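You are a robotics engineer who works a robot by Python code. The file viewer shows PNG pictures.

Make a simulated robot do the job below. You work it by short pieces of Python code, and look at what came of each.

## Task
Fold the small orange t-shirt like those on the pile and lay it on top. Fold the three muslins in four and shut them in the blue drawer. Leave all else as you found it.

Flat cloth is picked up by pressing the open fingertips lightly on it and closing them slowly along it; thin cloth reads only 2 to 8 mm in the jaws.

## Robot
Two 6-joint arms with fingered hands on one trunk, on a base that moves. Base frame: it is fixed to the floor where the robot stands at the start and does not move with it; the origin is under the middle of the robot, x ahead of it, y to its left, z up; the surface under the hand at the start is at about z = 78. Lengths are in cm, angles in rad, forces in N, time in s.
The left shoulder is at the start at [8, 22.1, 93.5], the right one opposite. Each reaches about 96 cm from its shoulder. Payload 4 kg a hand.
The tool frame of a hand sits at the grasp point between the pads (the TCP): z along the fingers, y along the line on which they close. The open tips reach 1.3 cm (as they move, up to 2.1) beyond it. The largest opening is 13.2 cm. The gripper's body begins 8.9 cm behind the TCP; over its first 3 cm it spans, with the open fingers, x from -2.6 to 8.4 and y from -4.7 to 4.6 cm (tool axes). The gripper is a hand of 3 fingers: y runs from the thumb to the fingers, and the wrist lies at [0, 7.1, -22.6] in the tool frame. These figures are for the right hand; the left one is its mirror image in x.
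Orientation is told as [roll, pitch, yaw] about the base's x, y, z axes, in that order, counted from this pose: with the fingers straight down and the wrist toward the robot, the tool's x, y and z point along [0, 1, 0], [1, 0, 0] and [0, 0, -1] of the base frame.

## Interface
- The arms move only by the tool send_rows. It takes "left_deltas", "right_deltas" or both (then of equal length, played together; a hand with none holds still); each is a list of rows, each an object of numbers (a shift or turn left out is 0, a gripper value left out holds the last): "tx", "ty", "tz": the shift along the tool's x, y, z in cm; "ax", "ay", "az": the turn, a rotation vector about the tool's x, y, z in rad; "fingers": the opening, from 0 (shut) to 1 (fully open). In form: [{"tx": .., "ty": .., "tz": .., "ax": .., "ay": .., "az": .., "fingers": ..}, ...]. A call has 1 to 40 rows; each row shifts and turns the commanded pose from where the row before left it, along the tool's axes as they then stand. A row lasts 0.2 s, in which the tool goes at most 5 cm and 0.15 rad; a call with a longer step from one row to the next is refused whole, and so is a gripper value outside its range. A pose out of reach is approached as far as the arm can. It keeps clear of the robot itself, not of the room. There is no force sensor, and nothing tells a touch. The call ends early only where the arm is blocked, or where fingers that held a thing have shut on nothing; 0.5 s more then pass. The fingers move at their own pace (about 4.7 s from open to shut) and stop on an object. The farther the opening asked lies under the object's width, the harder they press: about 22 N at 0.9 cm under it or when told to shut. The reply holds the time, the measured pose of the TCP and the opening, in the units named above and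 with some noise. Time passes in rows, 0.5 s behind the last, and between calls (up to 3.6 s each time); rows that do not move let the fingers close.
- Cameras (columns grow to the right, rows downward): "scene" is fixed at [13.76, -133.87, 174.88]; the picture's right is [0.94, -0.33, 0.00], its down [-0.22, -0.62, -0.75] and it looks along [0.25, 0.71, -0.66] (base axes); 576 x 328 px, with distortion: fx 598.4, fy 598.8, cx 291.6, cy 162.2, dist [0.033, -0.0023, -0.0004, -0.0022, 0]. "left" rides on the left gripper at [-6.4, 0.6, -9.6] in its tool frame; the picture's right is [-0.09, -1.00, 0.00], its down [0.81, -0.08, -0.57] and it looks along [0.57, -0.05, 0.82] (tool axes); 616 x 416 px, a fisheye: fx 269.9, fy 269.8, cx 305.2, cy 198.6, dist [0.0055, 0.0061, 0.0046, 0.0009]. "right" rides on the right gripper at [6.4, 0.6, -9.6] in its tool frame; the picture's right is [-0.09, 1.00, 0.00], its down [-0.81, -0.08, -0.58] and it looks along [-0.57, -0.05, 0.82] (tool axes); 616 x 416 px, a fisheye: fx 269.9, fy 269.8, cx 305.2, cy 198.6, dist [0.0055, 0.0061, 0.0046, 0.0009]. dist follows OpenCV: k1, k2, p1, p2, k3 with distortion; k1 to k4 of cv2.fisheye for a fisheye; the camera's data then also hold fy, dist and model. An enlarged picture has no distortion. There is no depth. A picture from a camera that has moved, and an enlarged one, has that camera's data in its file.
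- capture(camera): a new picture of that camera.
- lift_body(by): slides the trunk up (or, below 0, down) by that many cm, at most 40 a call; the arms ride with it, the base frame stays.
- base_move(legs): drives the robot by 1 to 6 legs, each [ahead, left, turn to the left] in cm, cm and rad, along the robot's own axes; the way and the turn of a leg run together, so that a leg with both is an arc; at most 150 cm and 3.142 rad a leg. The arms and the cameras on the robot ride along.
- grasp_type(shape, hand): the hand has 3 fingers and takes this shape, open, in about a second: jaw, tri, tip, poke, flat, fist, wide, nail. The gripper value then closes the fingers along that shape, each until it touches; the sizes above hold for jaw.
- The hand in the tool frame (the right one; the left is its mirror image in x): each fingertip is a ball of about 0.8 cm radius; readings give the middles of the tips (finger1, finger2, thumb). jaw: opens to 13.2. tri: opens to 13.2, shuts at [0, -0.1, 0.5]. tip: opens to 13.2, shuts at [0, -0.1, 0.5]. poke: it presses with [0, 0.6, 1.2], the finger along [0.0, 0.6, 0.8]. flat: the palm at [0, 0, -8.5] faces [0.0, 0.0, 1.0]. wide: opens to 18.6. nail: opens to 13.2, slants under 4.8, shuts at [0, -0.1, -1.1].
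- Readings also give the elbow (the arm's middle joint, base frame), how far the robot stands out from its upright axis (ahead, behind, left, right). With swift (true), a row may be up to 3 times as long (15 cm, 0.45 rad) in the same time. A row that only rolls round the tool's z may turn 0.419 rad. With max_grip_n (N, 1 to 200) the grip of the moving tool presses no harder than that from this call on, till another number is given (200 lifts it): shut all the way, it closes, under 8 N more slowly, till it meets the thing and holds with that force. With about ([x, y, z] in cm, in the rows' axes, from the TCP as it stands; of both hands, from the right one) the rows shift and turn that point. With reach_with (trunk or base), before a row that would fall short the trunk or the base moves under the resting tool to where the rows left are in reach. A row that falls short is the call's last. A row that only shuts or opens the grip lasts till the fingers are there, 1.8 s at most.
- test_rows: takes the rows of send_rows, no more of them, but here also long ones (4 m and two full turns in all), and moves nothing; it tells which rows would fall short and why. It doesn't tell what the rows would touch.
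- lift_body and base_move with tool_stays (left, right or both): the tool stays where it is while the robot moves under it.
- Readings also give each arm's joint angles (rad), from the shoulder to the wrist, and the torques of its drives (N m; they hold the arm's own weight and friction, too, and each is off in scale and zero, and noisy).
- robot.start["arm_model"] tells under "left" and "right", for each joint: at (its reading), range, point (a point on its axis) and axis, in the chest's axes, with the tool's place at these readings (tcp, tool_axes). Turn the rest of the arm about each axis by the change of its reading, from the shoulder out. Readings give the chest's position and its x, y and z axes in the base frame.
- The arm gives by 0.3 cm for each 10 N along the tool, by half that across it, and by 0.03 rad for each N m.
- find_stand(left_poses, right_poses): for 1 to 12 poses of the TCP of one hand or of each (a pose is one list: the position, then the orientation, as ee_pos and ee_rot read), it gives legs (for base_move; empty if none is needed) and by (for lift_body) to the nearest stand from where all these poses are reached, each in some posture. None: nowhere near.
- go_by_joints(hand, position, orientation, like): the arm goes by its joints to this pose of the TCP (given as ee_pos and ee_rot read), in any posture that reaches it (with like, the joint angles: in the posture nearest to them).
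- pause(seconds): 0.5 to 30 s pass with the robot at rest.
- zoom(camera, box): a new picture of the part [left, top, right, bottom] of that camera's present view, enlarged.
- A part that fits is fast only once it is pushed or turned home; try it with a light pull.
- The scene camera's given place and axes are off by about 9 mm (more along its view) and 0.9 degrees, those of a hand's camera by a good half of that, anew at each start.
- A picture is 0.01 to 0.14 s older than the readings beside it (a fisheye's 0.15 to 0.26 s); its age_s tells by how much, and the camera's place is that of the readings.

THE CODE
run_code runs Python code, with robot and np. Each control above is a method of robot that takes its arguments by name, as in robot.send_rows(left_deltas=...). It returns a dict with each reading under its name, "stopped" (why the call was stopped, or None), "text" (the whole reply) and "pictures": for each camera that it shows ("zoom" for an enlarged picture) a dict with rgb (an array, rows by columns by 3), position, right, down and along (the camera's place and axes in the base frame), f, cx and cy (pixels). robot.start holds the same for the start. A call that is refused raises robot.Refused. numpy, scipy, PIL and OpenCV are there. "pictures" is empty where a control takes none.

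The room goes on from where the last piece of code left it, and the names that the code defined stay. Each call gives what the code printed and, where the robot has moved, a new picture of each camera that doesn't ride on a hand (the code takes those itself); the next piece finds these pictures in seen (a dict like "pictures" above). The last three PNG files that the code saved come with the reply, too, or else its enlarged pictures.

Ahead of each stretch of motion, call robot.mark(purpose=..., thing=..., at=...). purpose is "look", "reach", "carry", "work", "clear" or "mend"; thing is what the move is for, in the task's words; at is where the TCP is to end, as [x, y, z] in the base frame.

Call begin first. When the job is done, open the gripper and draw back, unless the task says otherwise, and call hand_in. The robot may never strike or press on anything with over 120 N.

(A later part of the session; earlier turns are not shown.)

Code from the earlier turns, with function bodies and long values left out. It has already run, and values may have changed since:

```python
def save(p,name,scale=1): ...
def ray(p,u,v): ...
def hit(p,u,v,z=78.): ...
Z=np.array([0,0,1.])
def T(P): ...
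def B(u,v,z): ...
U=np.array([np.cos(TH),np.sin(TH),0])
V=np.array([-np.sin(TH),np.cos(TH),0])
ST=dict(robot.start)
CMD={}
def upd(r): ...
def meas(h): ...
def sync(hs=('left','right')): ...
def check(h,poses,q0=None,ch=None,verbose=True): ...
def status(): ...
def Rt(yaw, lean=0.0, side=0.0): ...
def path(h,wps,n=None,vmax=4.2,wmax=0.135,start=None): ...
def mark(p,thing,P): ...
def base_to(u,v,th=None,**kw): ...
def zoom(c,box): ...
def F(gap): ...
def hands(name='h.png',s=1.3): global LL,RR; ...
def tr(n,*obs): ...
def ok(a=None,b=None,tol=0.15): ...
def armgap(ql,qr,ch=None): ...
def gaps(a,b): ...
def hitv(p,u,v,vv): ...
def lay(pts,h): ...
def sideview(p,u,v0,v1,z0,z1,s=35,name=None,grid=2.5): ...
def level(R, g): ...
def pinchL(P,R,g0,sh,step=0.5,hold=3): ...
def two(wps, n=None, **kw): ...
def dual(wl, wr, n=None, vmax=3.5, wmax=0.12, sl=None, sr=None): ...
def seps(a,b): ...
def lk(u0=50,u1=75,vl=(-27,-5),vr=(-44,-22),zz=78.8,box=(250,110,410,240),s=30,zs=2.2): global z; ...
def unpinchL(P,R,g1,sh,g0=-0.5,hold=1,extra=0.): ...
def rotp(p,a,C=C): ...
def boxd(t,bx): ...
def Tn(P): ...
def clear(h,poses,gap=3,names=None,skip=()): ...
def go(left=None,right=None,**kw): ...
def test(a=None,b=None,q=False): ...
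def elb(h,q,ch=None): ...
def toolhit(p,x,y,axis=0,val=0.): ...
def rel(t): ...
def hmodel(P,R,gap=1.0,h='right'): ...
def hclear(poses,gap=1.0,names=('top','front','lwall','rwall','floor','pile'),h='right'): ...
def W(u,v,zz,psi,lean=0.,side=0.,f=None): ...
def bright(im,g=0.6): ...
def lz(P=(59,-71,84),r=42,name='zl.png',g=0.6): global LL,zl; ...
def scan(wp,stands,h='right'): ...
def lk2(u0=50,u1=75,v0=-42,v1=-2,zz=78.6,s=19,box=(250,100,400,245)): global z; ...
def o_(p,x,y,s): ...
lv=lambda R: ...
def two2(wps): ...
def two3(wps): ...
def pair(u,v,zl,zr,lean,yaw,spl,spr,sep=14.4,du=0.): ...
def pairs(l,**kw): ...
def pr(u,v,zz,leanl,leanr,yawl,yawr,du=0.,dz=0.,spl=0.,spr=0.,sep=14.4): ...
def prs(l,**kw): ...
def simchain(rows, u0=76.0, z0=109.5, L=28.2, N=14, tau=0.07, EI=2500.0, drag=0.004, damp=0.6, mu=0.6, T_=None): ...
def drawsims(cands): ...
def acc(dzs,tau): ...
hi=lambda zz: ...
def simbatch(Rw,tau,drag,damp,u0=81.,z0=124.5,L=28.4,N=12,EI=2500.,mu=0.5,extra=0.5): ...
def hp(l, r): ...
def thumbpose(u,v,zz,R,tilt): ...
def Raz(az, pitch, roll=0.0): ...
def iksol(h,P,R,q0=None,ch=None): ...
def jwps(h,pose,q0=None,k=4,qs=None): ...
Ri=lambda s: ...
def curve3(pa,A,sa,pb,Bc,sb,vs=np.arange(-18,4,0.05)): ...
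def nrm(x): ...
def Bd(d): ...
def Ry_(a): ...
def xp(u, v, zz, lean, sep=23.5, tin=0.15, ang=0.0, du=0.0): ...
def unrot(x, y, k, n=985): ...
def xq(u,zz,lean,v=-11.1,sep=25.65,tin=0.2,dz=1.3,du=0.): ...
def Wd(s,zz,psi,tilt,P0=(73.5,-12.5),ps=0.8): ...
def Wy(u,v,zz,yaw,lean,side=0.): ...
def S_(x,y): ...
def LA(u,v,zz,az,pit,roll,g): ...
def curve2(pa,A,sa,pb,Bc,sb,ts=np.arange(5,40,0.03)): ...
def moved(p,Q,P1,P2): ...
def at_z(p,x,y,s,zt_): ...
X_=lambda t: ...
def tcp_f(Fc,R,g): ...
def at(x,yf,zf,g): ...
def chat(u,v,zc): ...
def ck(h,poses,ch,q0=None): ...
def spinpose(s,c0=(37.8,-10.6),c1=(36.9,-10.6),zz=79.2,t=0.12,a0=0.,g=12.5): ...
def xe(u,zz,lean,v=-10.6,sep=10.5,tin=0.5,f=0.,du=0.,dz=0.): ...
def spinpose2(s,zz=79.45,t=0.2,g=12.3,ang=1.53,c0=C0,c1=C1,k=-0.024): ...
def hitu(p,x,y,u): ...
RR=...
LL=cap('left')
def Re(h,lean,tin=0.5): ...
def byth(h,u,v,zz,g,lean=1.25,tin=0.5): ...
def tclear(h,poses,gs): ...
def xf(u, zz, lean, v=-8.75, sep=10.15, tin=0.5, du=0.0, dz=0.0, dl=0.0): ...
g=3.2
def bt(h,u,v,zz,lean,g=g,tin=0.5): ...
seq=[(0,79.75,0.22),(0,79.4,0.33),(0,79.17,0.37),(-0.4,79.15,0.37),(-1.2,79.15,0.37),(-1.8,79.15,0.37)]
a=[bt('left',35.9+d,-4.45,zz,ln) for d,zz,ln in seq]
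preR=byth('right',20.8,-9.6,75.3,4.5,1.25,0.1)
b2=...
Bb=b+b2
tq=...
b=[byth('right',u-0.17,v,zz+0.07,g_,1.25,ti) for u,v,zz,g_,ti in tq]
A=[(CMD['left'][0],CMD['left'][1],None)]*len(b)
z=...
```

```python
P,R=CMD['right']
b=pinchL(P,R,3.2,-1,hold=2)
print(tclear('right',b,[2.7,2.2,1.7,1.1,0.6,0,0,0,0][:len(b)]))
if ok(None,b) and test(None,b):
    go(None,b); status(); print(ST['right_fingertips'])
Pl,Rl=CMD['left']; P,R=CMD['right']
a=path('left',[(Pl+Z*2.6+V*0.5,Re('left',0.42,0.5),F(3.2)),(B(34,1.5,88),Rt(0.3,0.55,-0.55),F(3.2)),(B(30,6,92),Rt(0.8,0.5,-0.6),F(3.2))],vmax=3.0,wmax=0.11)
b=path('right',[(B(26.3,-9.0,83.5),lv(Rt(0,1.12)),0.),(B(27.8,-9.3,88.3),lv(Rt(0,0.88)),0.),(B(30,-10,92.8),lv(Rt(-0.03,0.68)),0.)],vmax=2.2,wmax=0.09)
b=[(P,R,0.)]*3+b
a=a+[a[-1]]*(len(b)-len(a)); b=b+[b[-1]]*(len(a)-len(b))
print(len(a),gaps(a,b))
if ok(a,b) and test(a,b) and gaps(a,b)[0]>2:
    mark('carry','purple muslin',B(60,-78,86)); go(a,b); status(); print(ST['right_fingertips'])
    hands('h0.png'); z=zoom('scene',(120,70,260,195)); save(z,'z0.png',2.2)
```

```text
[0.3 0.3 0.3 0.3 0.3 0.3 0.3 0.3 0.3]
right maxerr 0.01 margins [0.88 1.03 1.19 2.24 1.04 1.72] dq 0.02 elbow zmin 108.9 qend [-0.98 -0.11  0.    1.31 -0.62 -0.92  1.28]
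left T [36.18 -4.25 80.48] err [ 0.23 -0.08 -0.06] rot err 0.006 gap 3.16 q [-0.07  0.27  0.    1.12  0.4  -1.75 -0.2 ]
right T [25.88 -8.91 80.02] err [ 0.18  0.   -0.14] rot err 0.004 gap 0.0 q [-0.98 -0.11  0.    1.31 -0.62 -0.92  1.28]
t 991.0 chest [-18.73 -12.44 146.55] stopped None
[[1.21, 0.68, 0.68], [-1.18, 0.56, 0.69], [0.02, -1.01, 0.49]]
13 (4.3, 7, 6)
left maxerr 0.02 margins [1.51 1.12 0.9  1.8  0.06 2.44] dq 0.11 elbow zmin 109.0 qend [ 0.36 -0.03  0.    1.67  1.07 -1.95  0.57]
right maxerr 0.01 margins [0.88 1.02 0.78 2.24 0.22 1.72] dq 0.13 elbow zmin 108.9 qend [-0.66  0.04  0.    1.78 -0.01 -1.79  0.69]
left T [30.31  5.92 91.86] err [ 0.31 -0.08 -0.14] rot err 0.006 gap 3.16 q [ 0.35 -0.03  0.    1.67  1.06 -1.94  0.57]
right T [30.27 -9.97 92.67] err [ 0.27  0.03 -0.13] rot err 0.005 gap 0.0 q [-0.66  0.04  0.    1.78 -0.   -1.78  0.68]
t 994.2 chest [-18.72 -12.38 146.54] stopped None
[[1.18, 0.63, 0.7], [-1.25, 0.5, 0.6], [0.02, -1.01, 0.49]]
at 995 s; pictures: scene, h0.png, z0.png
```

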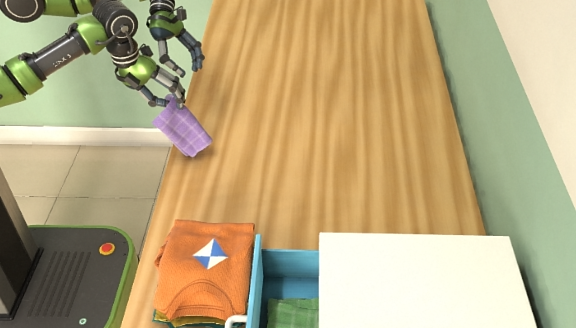

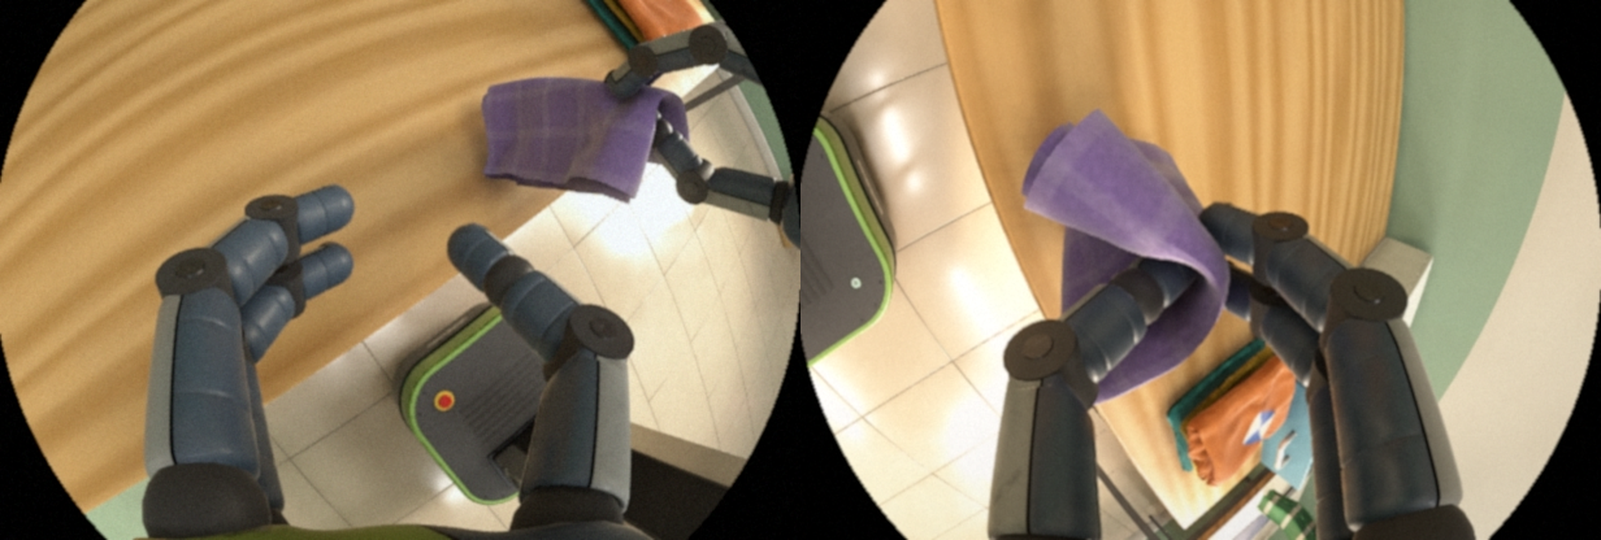

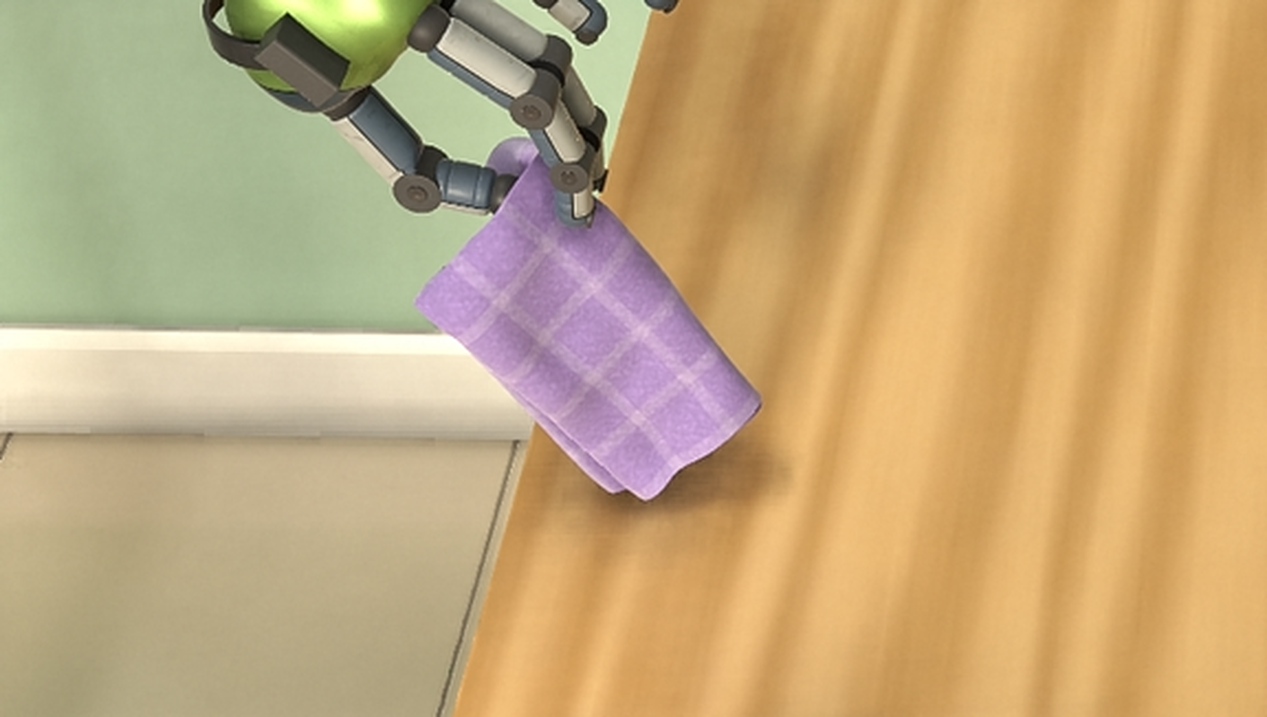

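```python
watch=(B(22.5,-3.5,93.5),Rt(1.5,0.3,-0.7),F(3.2))
def Wl(*a,**k):
    p=W(*a,**k); return (p[0],lv(p[1]),0.)
b=path('right',[(B(30,-14,96),lv(Rt(-0.55,0.55,0.1)),0.),(B(28.5,-22,98.5),lv(Rt(-1.45,0.25,0.05)),0.),Wl(26.4,-33,99.5,1.2,0.03)],vmax=3.0,wmax=0.135)
a=path('left',[watch],n=len(b)-8)
a=[(CMD['left'][0],CMD['left'][1],None)]*8+a
qs=check('right',b)[0]
print(len(b),gaps(a,b),min(elb('right',q) for q in qs),min(elb('left',q) for q in check('left',a,verbose=False)[0]))
if ok(a,b) and test(a,b) and gaps(a,b)[0]>2:
    go(a,b); status(); print(ST['right_fingertips'])
    hands('h0.png'); z=zoom('scene',(100,70,260,215)); save(z,'z0.png',2.2)
```

```text
right maxerr 0.01 margins [1.22 1.04 0.37 2.21 0.22 0.21] dq 0.11 elbow zmin 108.9 qend [ 0.02 -0.11  0.    2.19  0.24 -1.45  2.79]
24 (6.7, 7, 4) 16.28191000364426 11.962336515841935
left maxerr 0.02 margins [1.51 0.89 0.73 1.45 0.06 1.71] dq 0.06 elbow zmin 108.8 qend [ 0.22 -0.27  0.    1.84  1.41 -1.61  1.29]
right maxerr 0.01 margins [1.22 1.04 0.37 2.21 0.22 0.21] dq 0.11 elbow zmin 108.9 qend [ 0.02 -0.11  0.    2.19  0.24 -1.45  2.79]
left T [22.81 -3.6  93.44] err [ 0.31 -0.1  -0.06] rot err 0.003 gap 3.16 q [ 0.22 -0.26  0.    1.83  1.41 -1.61  1.29]
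right T [ 26.67 -33.    99.38] err [ 0.27  0.   -0.12] rot err 0.009 gap 0.0 q [ 0.02 -0.11  0.    2.19  0.22 -1.45  2.8 ]
t 1003.9 chest [-18.78 -12.48 146.54] stopped None
[[1.15, 0.48, 0.61], [-1.25, 0.5, 0.6], [-0.08, -0.84, 0.42]]
at 1005 s; pictures: scene, h0.png, z0.png
```

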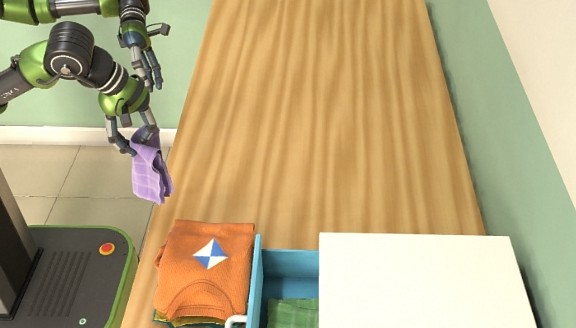

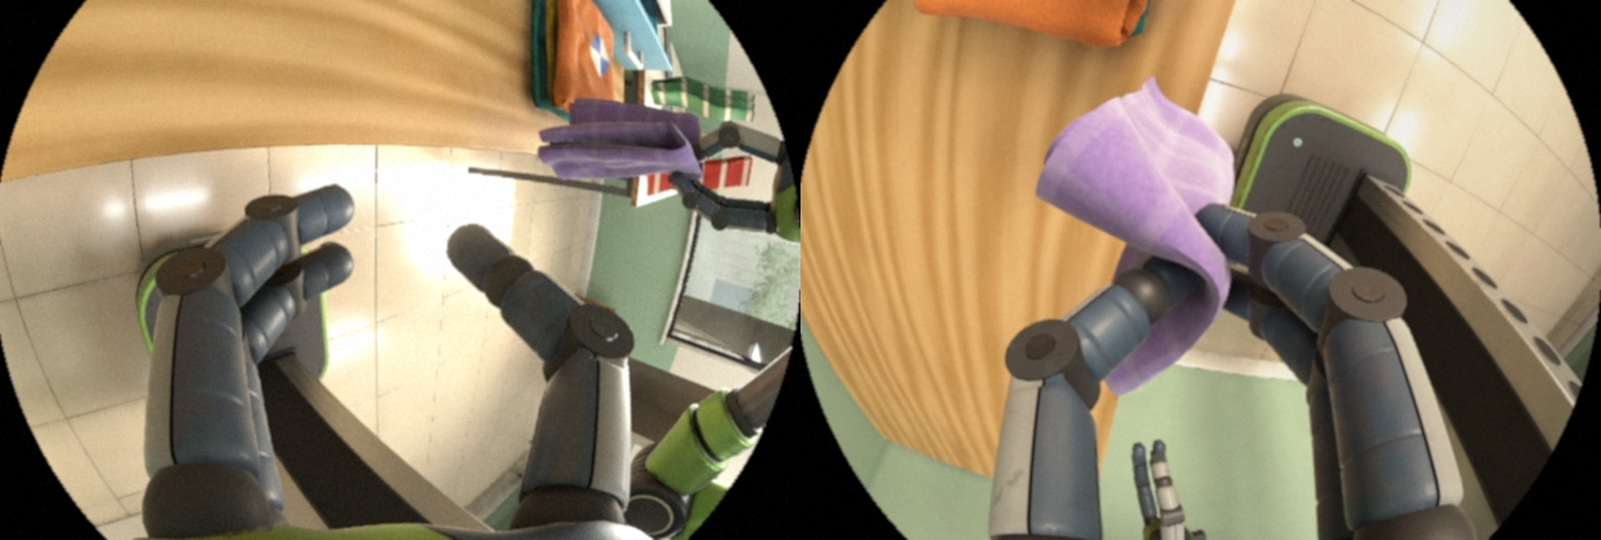

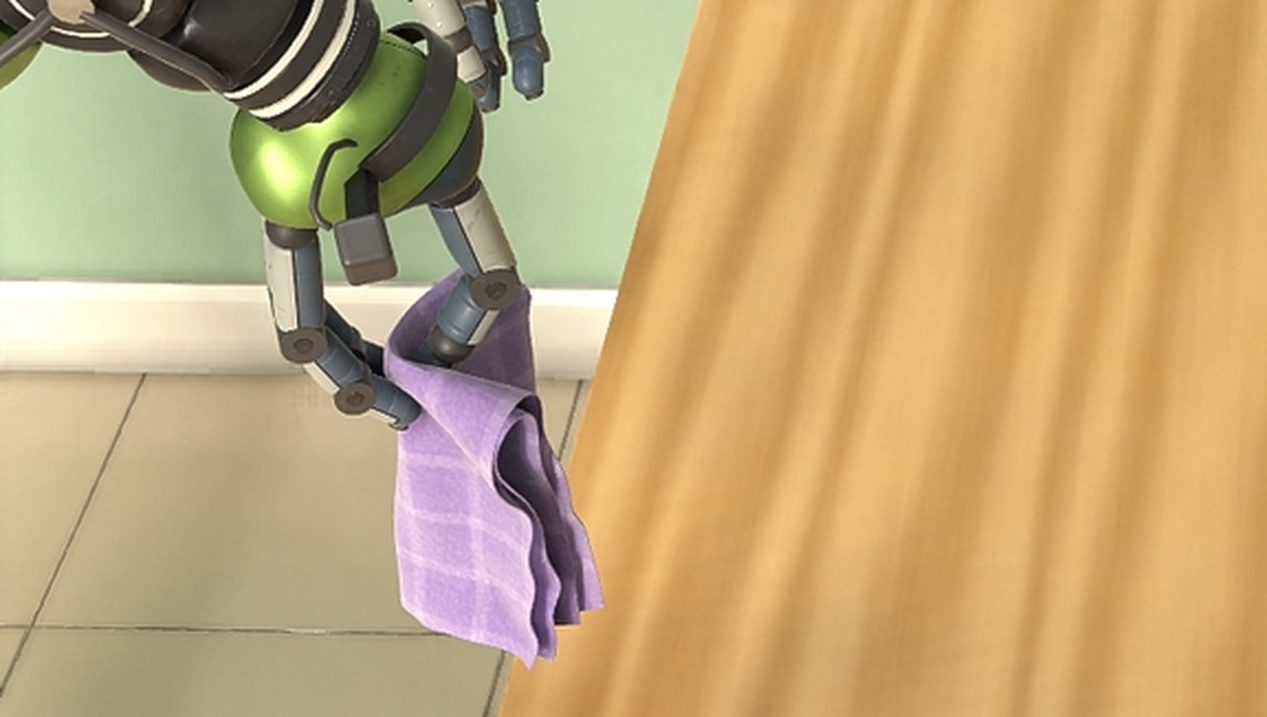

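```python
mark('carry','purple muslin',B(56.3,-68.5,107.4))
upd(robot.lift_body(by=8)); sync()
r=base_to(11,-48); status(); print(ST['right_fingertips'])
hands('h0.png'); z=zoom('scene',(190,170,400,327)); save(z,'z0.png',2.0)
lz((59,-73,84),r=55)
```

```text
base [ 10.77 -48.18   0.  ] hd -0.004 None
left T [ 53.02 -39.91 101.42] err [0. 0. 0.] rot err 0.000 gap 3.16 q [ 0.22 -0.26  0.    1.83  1.41 -1.6   1.29]
right T [ 56.7  -69.29 107.3 ] err [0. 0. 0.] rot err 0.000 gap 0.0 q [ 0.02 -0.11  0.    2.18  0.23 -1.45  2.79]
t 1009.7 chest [ 11.4  -48.49 154.57] stopped None
[[1.15, 0.48, 0.61], [-1.25, 0.5, 0.6], [-0.08, -0.84, 0.42]]
at 1011 s; pictures: scene, h0.png, z0.png, zl.png
```

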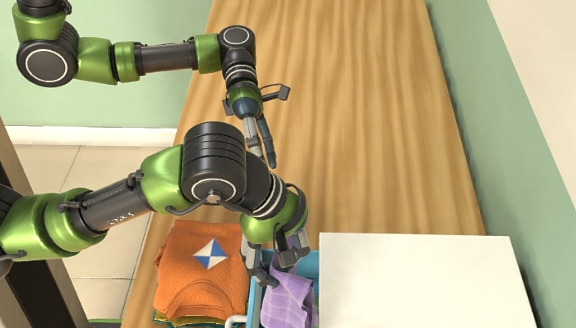

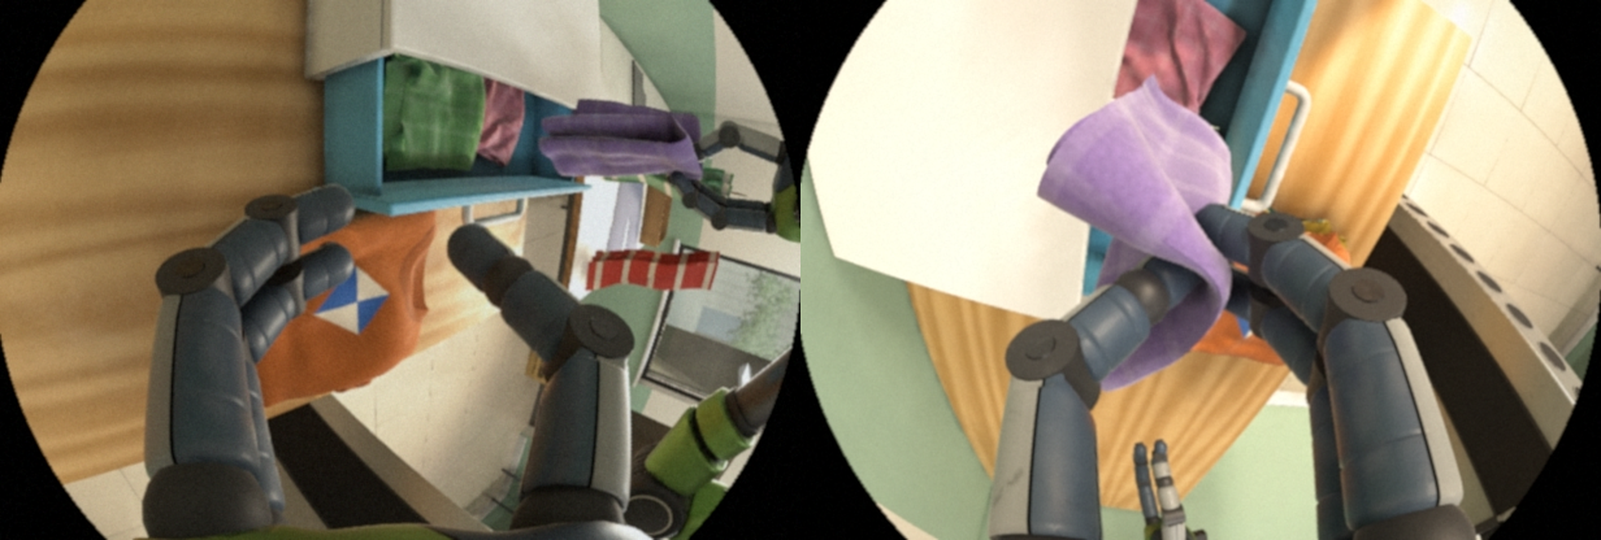

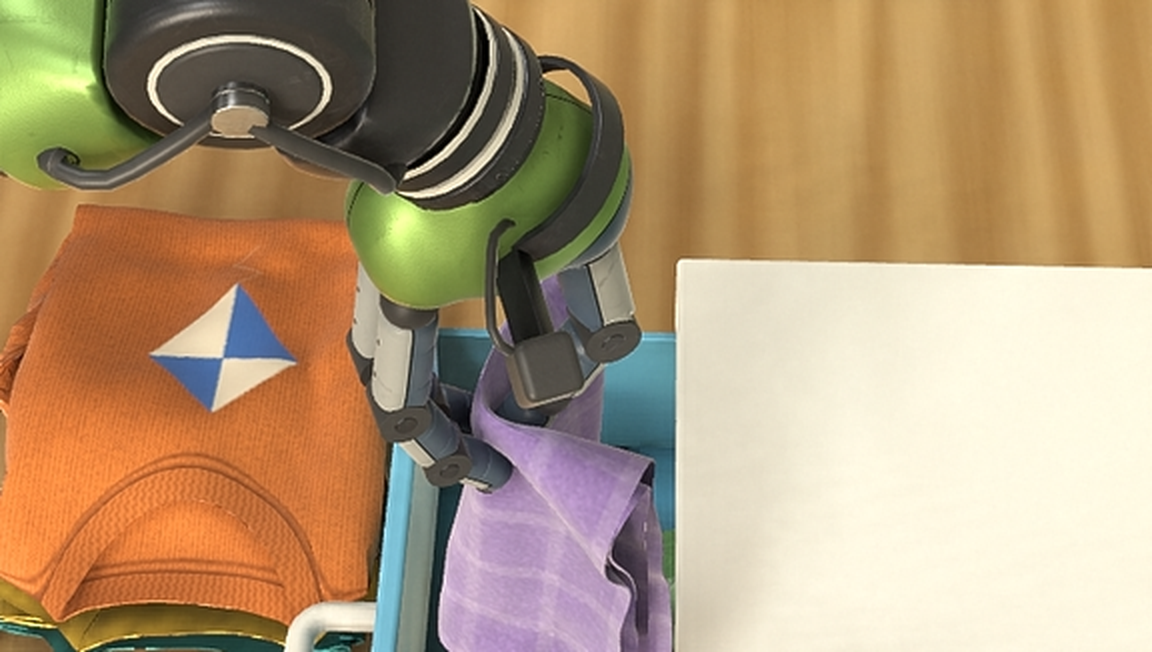

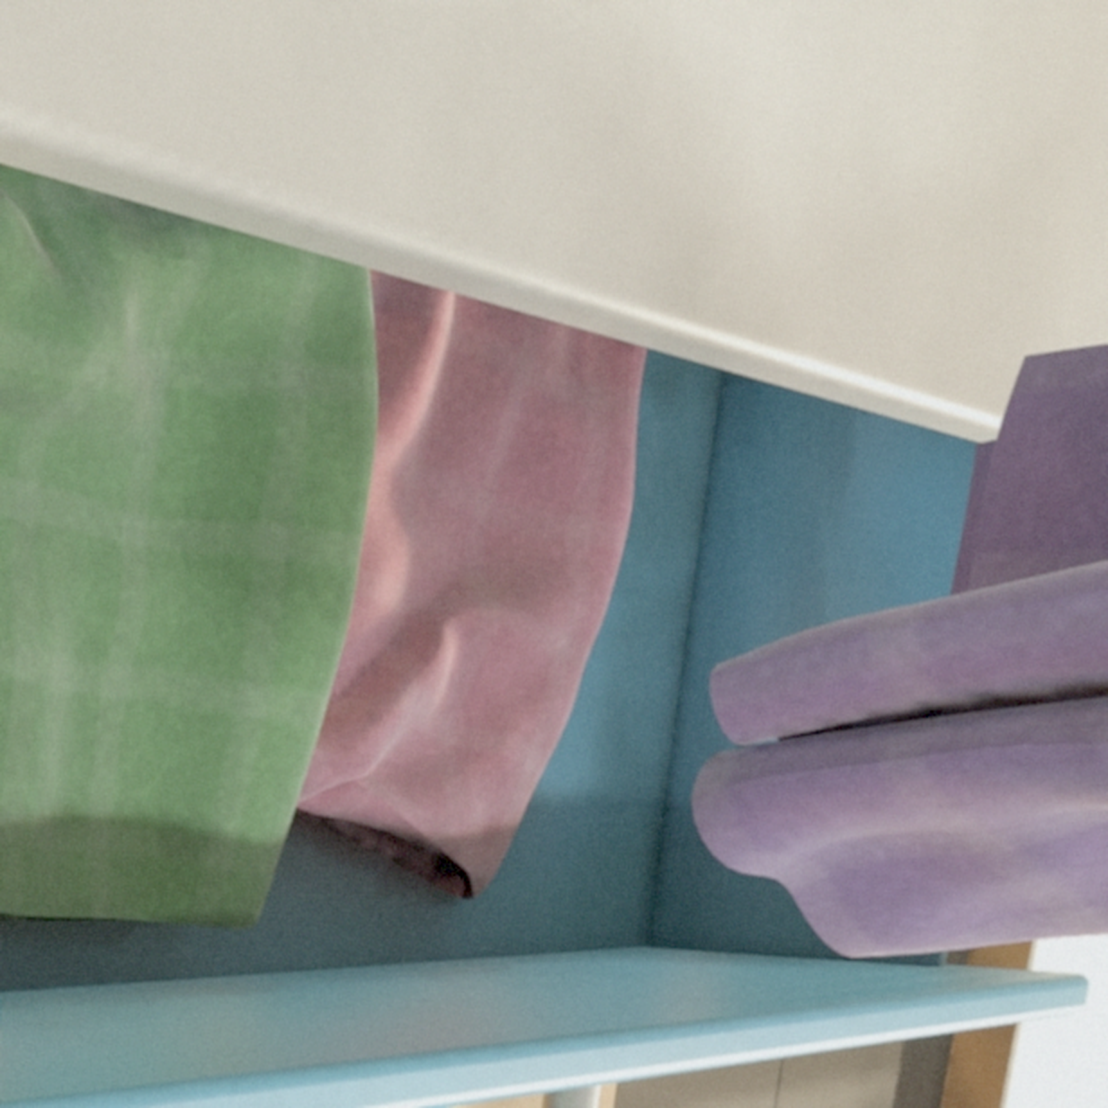

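```python
zl=zoom('left',(400,40,570,170)); save(bright(zl['rgb'],0.65),'zl.png',2.2)
zr=zoom('right',(150,30,370,320)); save(zr,'zr.png',2.4)
print(zl['rgb'].shape,zr['rgb'].shape,T(LL['position']),T(RR['position']))
```

```text
(616, 616, 3) (616, 616, 3) [ 56.34 -32.5  109.77] [ 58.89 -75.53 116.61]
at 1013 s; pictures: zl.png, zr.png
```

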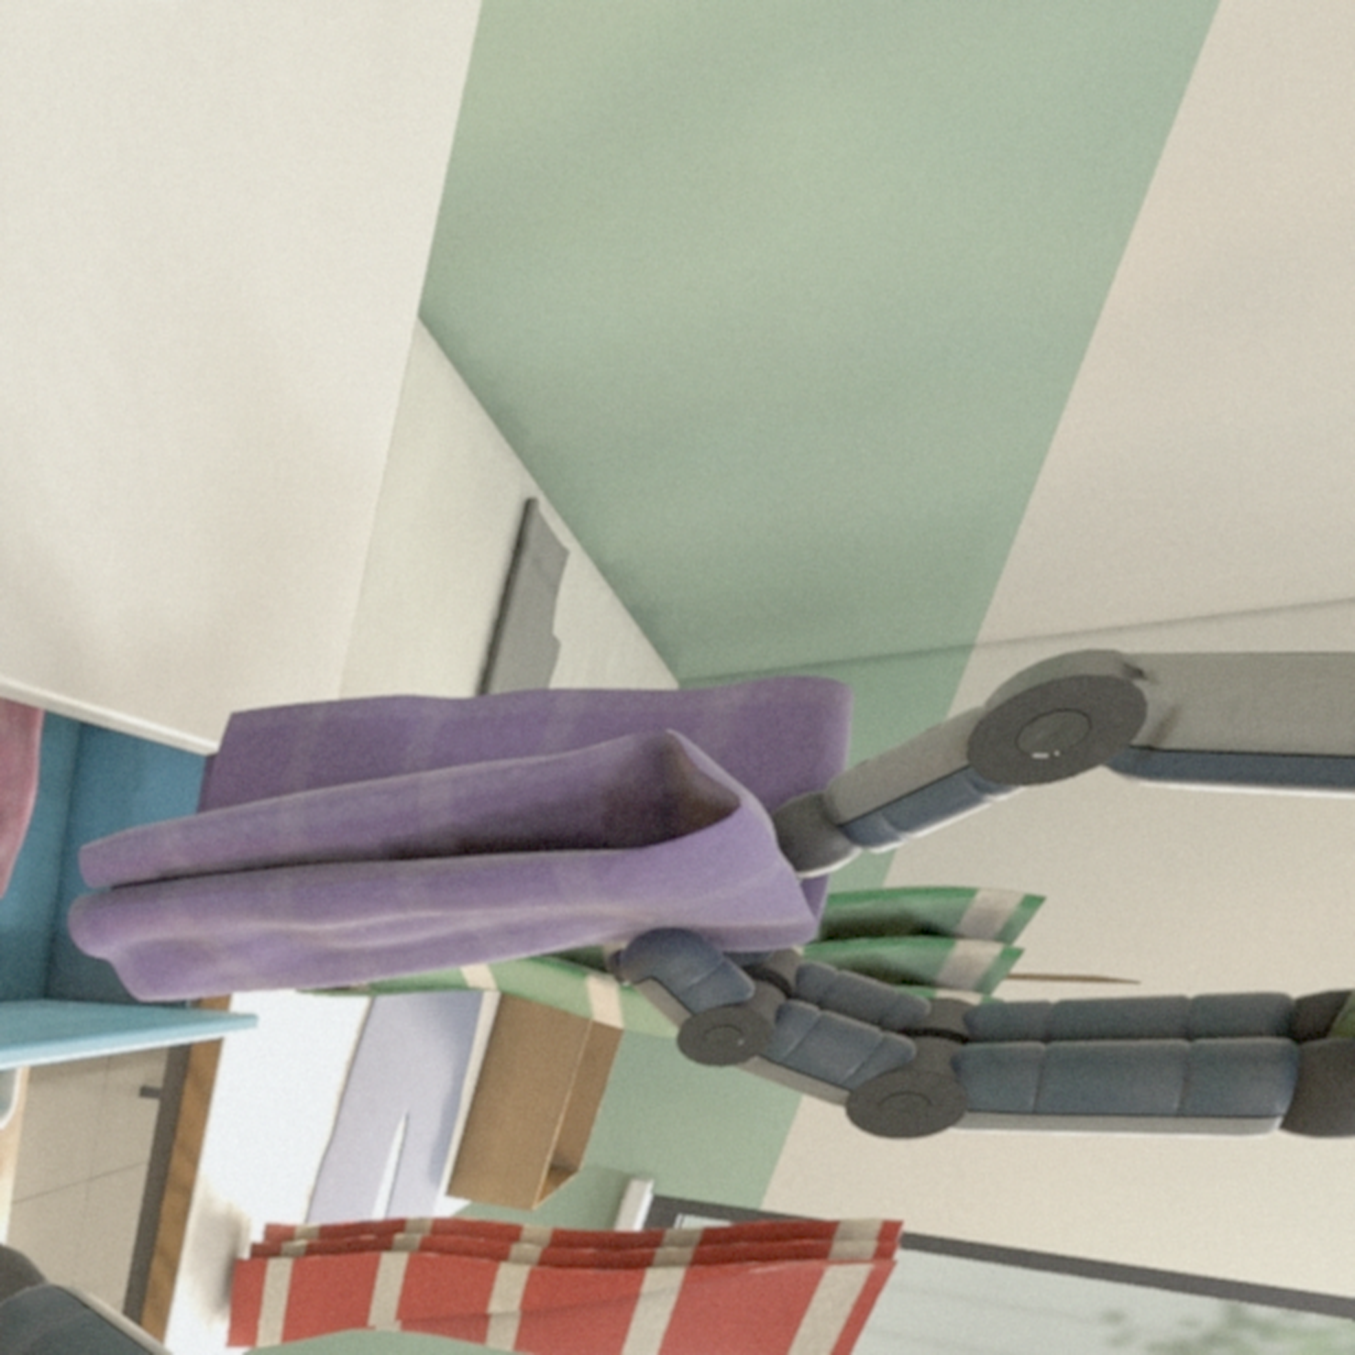

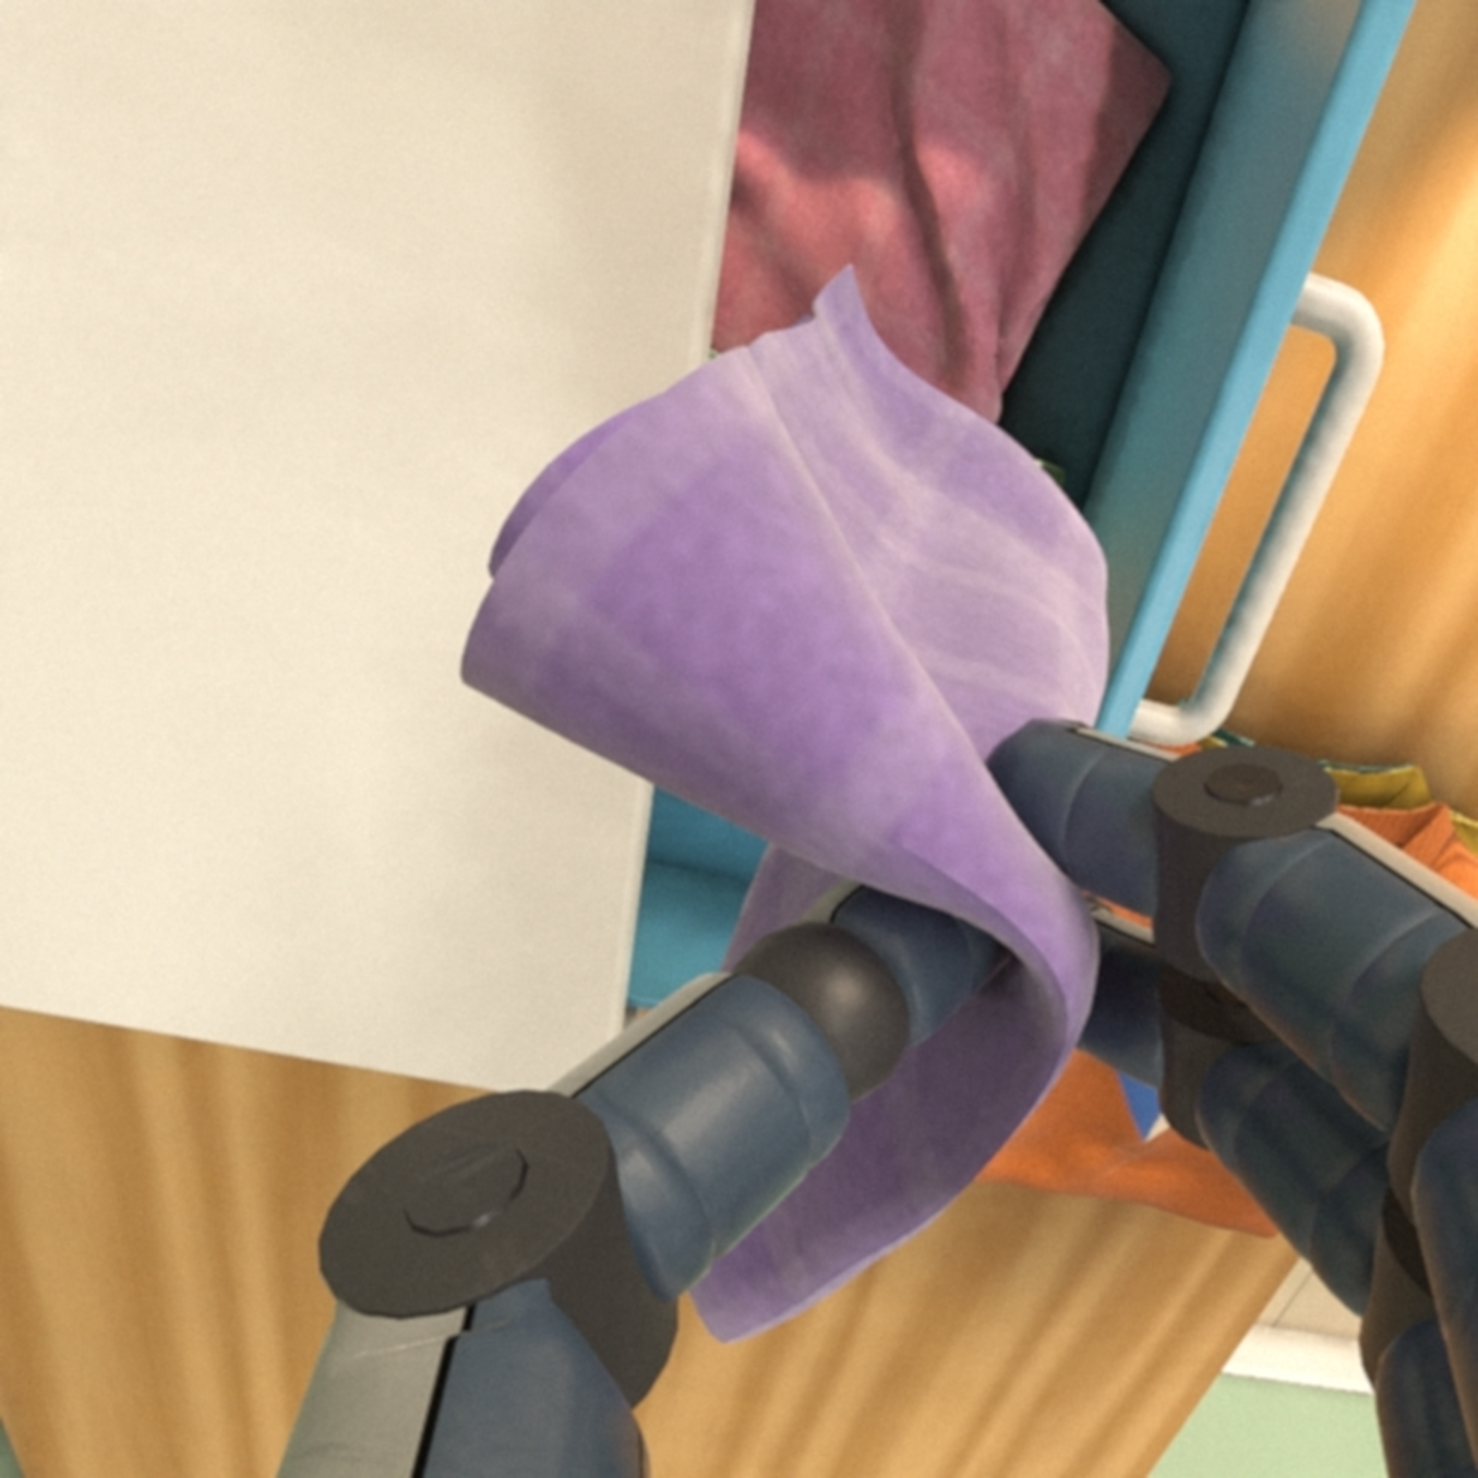

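```python
P,R=meas('right')
def tool(Xt): return np.round(R.T@(B(*Xt)-P),1)
X1=tr('far shoulder',o_(zl,850,700,2.2),o_(zr,463,670,2.4)); print(tool(X1))
X2=tr('near shoulder',o_(zl,742,802,2.2),o_(zr,725,1340,2.4)); print(tool(X2))
def hv(o,v):
    d=T(ray(*o)); p=T(np.array(o[0]['position'],float)); return p+d*(v-p[1])/d[1]
for nm,xy,vs in (('near low outer',(72,920),(-63,-65)),('near low inner',(82,860),(-63,-65)),('ridge low',(140,997),(-69,-71)),('far low inner',(232,713),(-73,-75)),('far low 2',(205,770),(-73,-75)),('near sh knee',(672,732),(-63,-64))):
    print(nm,[(np.round(hv(o_(zl,*xy,2.2),v),1),tool(hv(o_(zl,*xy,2.2),v))) for v in vs])
for nm,xy in (('far low outer',(850,265)),('ridge',(1106,570))):
    o=o_(zr,*xy,2.4); print(nm,[(np.round(T(hit(*o,zz)),1),tool(T(hit(*o,zz)))) for zz in (94.5,95.5)])
for nm,xy in (('pink corner',(1170,78)),('green corner',(1062,470)),('case edge',(753,0)),('case edge',(622,1030)),('front top',(1280,280))):
    o=o_(zr,*xy,2.4); print(nm,[np.round(T(hit(*o,zz)),1) for zz in (82,84,91.2,91.9)])
zq=zoom('left',(285,30,425,150))
tr('pink corner',o_(LL,511,163,1.3),o_(zr,1170,78,2.4)); tr('green corner',o_(LL,473,169,1.3),o_(zr,1062,470,2.4))
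```

```text
far shoulder [ 61.37 -71.3  108.67] [0.27 0.27]
[ 3.6 -3.6 -1.5]
near shoulder [ 58.43 -61.75 107.93] [0.07 0.07]
[-6.4 -4.3 -0.8]
near low outer [(array([ 56.4, -63. ,  94.3]), array([-6.1, -2.3, 12.8])), (array([ 56.4, -65. ,  93.3]), array([-4.3, -1.6, 13.9]))]
near low inner [(array([ 58.1, -63. ,  94.3]), array([-5.5, -3.9, 12.8])), (array([ 58.2, -65. ,  93.3]), array([-3.6, -3.4, 13.8]))]
ridge low [(array([ 53.6, -69. ,  94.3]), array([-1.5,  2.4, 13.1])), (array([ 53.4, -71. ,  93.4]), array([ 0.3,  3.2, 14. ]))]
far low inner [(array([ 63. , -73. ,  93.9]), array([ 5.6, -4.9, 13.3])), (array([ 63.3, -75. ,  93.1]), array([ 7.6, -4.5, 14.1]))]
far low 2 [(array([ 61.2, -73. ,  93.5]), array([ 5. , -3.3, 13.8])), (array([ 61.4, -75. ,  92.7]), array([ 6.9, -2.8, 14.6]))]
near sh knee [(array([ 59.7, -63. , 106.7]), array([-4.8, -5.1,  0.4])), (array([ 59.9, -64. , 106.6]), array([-3.8, -4.9,  0.5]))]
far low outer [(array([ 60.2, -73.3,  94.5]), array([ 4.9, -2.2, 12.8])), (array([ 60.1, -73.4,  95.5]), array([ 5. , -2.1, 11.8]))]
ridge [(array([ 54. , -69.3,  94.5]), array([-1. ,  2.2, 12.9])), (array([ 54.2, -69.6,  95.5]), array([-0.7,  2.1, 11.9]))]
pink corner [array([ 53.8, -78.5,  82. ]), array([ 54.1, -78.3,  84. ]), array([ 55.1, -77.7,  91.2]), array([ 55.2, -77.6,  91.9])]
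green corner [array([ 53.5, -68.5,  82. ]), array([ 53.8, -68.9,  84. ]), array([ 55. , -70.3,  91.2]), array([ 55.1, -70.5,  91.9])]
case edge [array([ 64.3, -77.1,  82. ]), array([ 64., -77.,  84.]), array([ 62.9, -76.6,  91.2]), array([ 62.8, -76.6,  91.9])]
case edge [array([ 64.6, -42. ,  82. ]), array([ 64.3, -44. ,  84. ]), array([ 63.1, -50.9,  91.2]), array([ 63. , -51.6,  91.9])]
front top [array([ 49.1, -75. ,  82. ]), array([ 49.7, -75. ,  84. ]), array([ 51.7, -75.1,  91.2]), array([ 51.9, -75.2,  91.9])]
pink corner [ 53.97 -78.43  82.24] [0.14 0.14]
green corner [ 53.51 -68.58  82.52] [0.11 0.11]
at 1013 s; pictures: 1376_zoom.png
```

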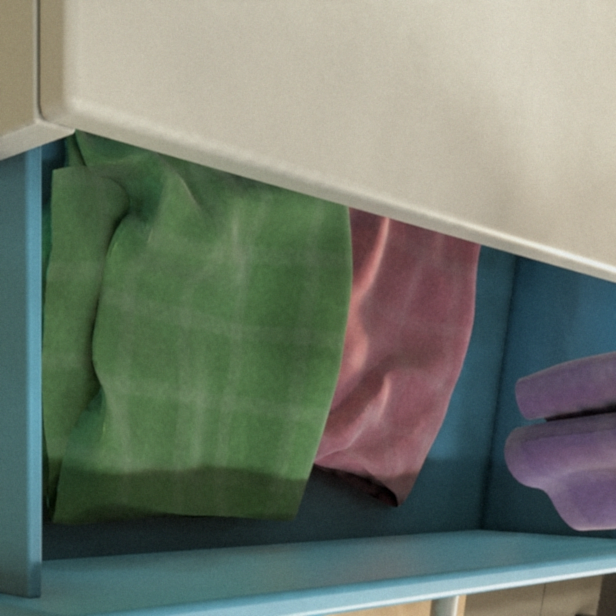

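```python
PCS=np.array([[3.9,-3.6,-1.5],[-6.4,-4.3,-0.8],[-5.8,-2.2,13],[-5.3,-3.8,13],[-1,2.3,13.1],[4.9,-2.2,12.8],[5.6,-4.9,13.3]])
wp=[Wl(55.95,-68,104.5,1.3,0.03),Wl(55.8,-66.8,101.6,1.22,0.03),Wl(55.6,-65.8,100.2,0.88,0.06,0.05),Wl(56.2,-65.1,99.2,0.45,0.11,0.16),Wl(57.9,-65.0,98.1,0.0,0.17,0.3)]
b=path('right',wp,vmax=1.8,wmax=0.11)
for p in b:
    t=Tn(PCS@p[1].T+p[0]); print(np.round(T(p[0]),1),'low u %.1f..%.1f z %.1f..%.1f'%(t[2:,0].min(),t[2:,0].max(),t[2:,2].min(),t[2:,2].max()),'ridge',np.round(t[4],1))
wp2=[Wl(58.6,-68.3,96.2,0,0.18,0.45),Wl(59.2,-71.5,93.7,0,0.19,0.55),Wl(59.7,-74.3,90.7,0,0.2,0.57),Wl(60.2,-76.3,88,0,0.2,0.5),Wl(60.6,-77.4,85.7,0,0.2,0.38)]
b2=path('right',wp2,vmax=1.8,wmax=0.11,start=b[-1][:2])
A=[(CMD['left'][0],CMD['left'][1],None)]*len(b+b2)
print(len(b),len(b2),hclear(b+b2),clear('right',b+b2,skip=(3,4,5,6,7,8)),gaps(A,b+b2),min(elb('right',q) for q in check('right',b+b2)[0]))
print(ok(None,b+b2),test(None,b+b2))
```

```text
[ 56.6 -69.1 106.9] low u 53.7..62.8 z 93.5..94.1 ridge [ 53.7 -69.2  93.9]
[ 56.2 -68.6 105.8] low u 53.4..62.3 z 92.4..92.9 ridge [ 53.4 -68.5  92.7]
[ 55.9 -67.9 104.2] low u 53.1..61.9 z 90.8..91.4 ridge [ 53.1 -67.7  91.1]
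[ 55.8 -67.2 102.5] low u 53.0..61.9 z 89.2..89.7 ridge [ 53.  -67.2  89.5]
[ 55.8 -66.6 101.3] low u 53.1..62.2 z 88.0..88.5 ridge [ 53.1 -66.8  88.3]
[ 55.7 -66.2 100.8] low u 53.1..62.6 z 87.5..88.0 ridge [ 53.1 -66.5  87.7]
[ 55.6 -66.  100.4] low u 53.3..63.0 z 87.2..87.7 ridge [ 53.3 -66.4  87.3]
[ 55.6 -65.8 100.1] low u 53.5..63.3 z 87.0..87.4 ridge [ 53.5 -66.2  87. ]
[ 55.7 -65.6  99.8] low u 53.5..63.7 z 86.6..87.2 ridge [ 54.  -66.   86.6]
[ 55.8 -65.4  99.6] low u 53.3..64.0 z 86.4..87.1 ridge [ 54.4 -65.7  86.4]
[ 56.  -65.2  99.4] low u 53.2..64.3 z 86.1..87.0 ridge [ 55.  -65.5  86.1]
[ 56.2 -65.1  99.2] low u 53.1..64.6 z 85.8..87.0 ridge [ 55.6 -65.2  85.8]
[ 56.6 -65.   98.9] low u 53.3..64.9 z 85.6..87.0 ridge [ 56.4 -64.9  85.6]
[ 56.9 -65.   98.6] low u 53.6..65.2 z 85.3..87.2 ridge [ 57.3 -64.7  85.3]
[ 57.4 -65.   98.4] low u 54.0..65.5 z 85.1..87.3 ridge [ 58.2 -64.4  85.1]
[ 57.8 -65.   98.2] low u 54.3..65.7 z 84.9..87.4 ridge [ 58.9 -64.1  84.9]
[ 57.9 -65.   98.1] low u 54.4..65.7 z 84.9..87.5 ridge [ 59.1 -64.1  84.9]
right maxerr 0.01 margins [1.34 0.96 0.39 1.7  0.19 0.1 ] dq 0.13 elbow zmin 116.9 qend [ 0.5   0.2   0.    1.06  0.97 -1.68  0.92]
17 13 {'top': (1.2, 24, 0), 'front': (4.3, 24, 15), 'lwall': (15.7, 16, 20), 'rwall': (4.4, 29, 5), 'floor': (3.2, 29, 10), 'pile': (11.7, 14, 10)} {'pile': (27.6, 19, 1), 'case': (7.5, 29, 2), 'front': (7.0, 29, 2), 'lwall': (33.1, 8, 2), 'rwall': (9.1, 29, 2), 'top': (7.5, 29, 2), 'floor': (17.3, 29, 2)} (16.9, 8, 7) 14.520243664770812
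right maxerr 0.01 margins [1.34 0.96 0.39 1.7  0.19 0.1 ] dq 0.13 elbow zmin 116.9 qend [ 0.5   0.2   0.    1.06  0.97 -1.68  0.92]
True True
at 1013 s; pictures: scene
```

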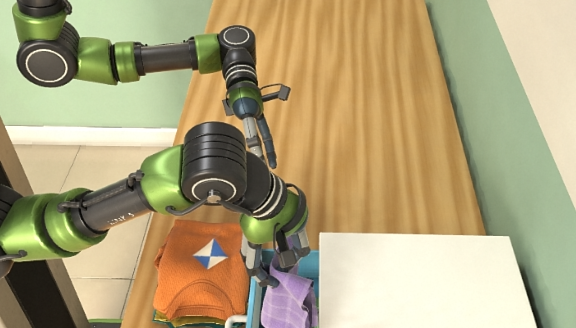

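```python
mark('carry','purple muslin',B(60.6,-77.4,85.7)); go(None,b); status(); print(ST['right_fingertips'])
hands('h0.png'); lz((59,-66,88),r=65,g=0.6)
```

```text
left T [ 52.89 -39.81 101.45] err [-0.13  0.1   0.03] rot err 0.002 gap 3.16 q [ 0.22 -0.26  0.    1.83  1.41 -1.6   1.29]
right T [ 57.82 -64.88  98.14] err [-0.08  0.12  0.04] rot err 0.002 gap 0.0 q [ 0.18 -0.07  0.    1.79  0.96 -1.67  1.48]
t 1016.7 chest [ 11.27 -48.35 154.57] stopped None
[[1.19, 0.36, 0.59], [-1.25, 0.5, 0.6], [-0.05, -0.73, 0.46]]
at 1018 s; pictures: scene, h0.png, zl.png
```

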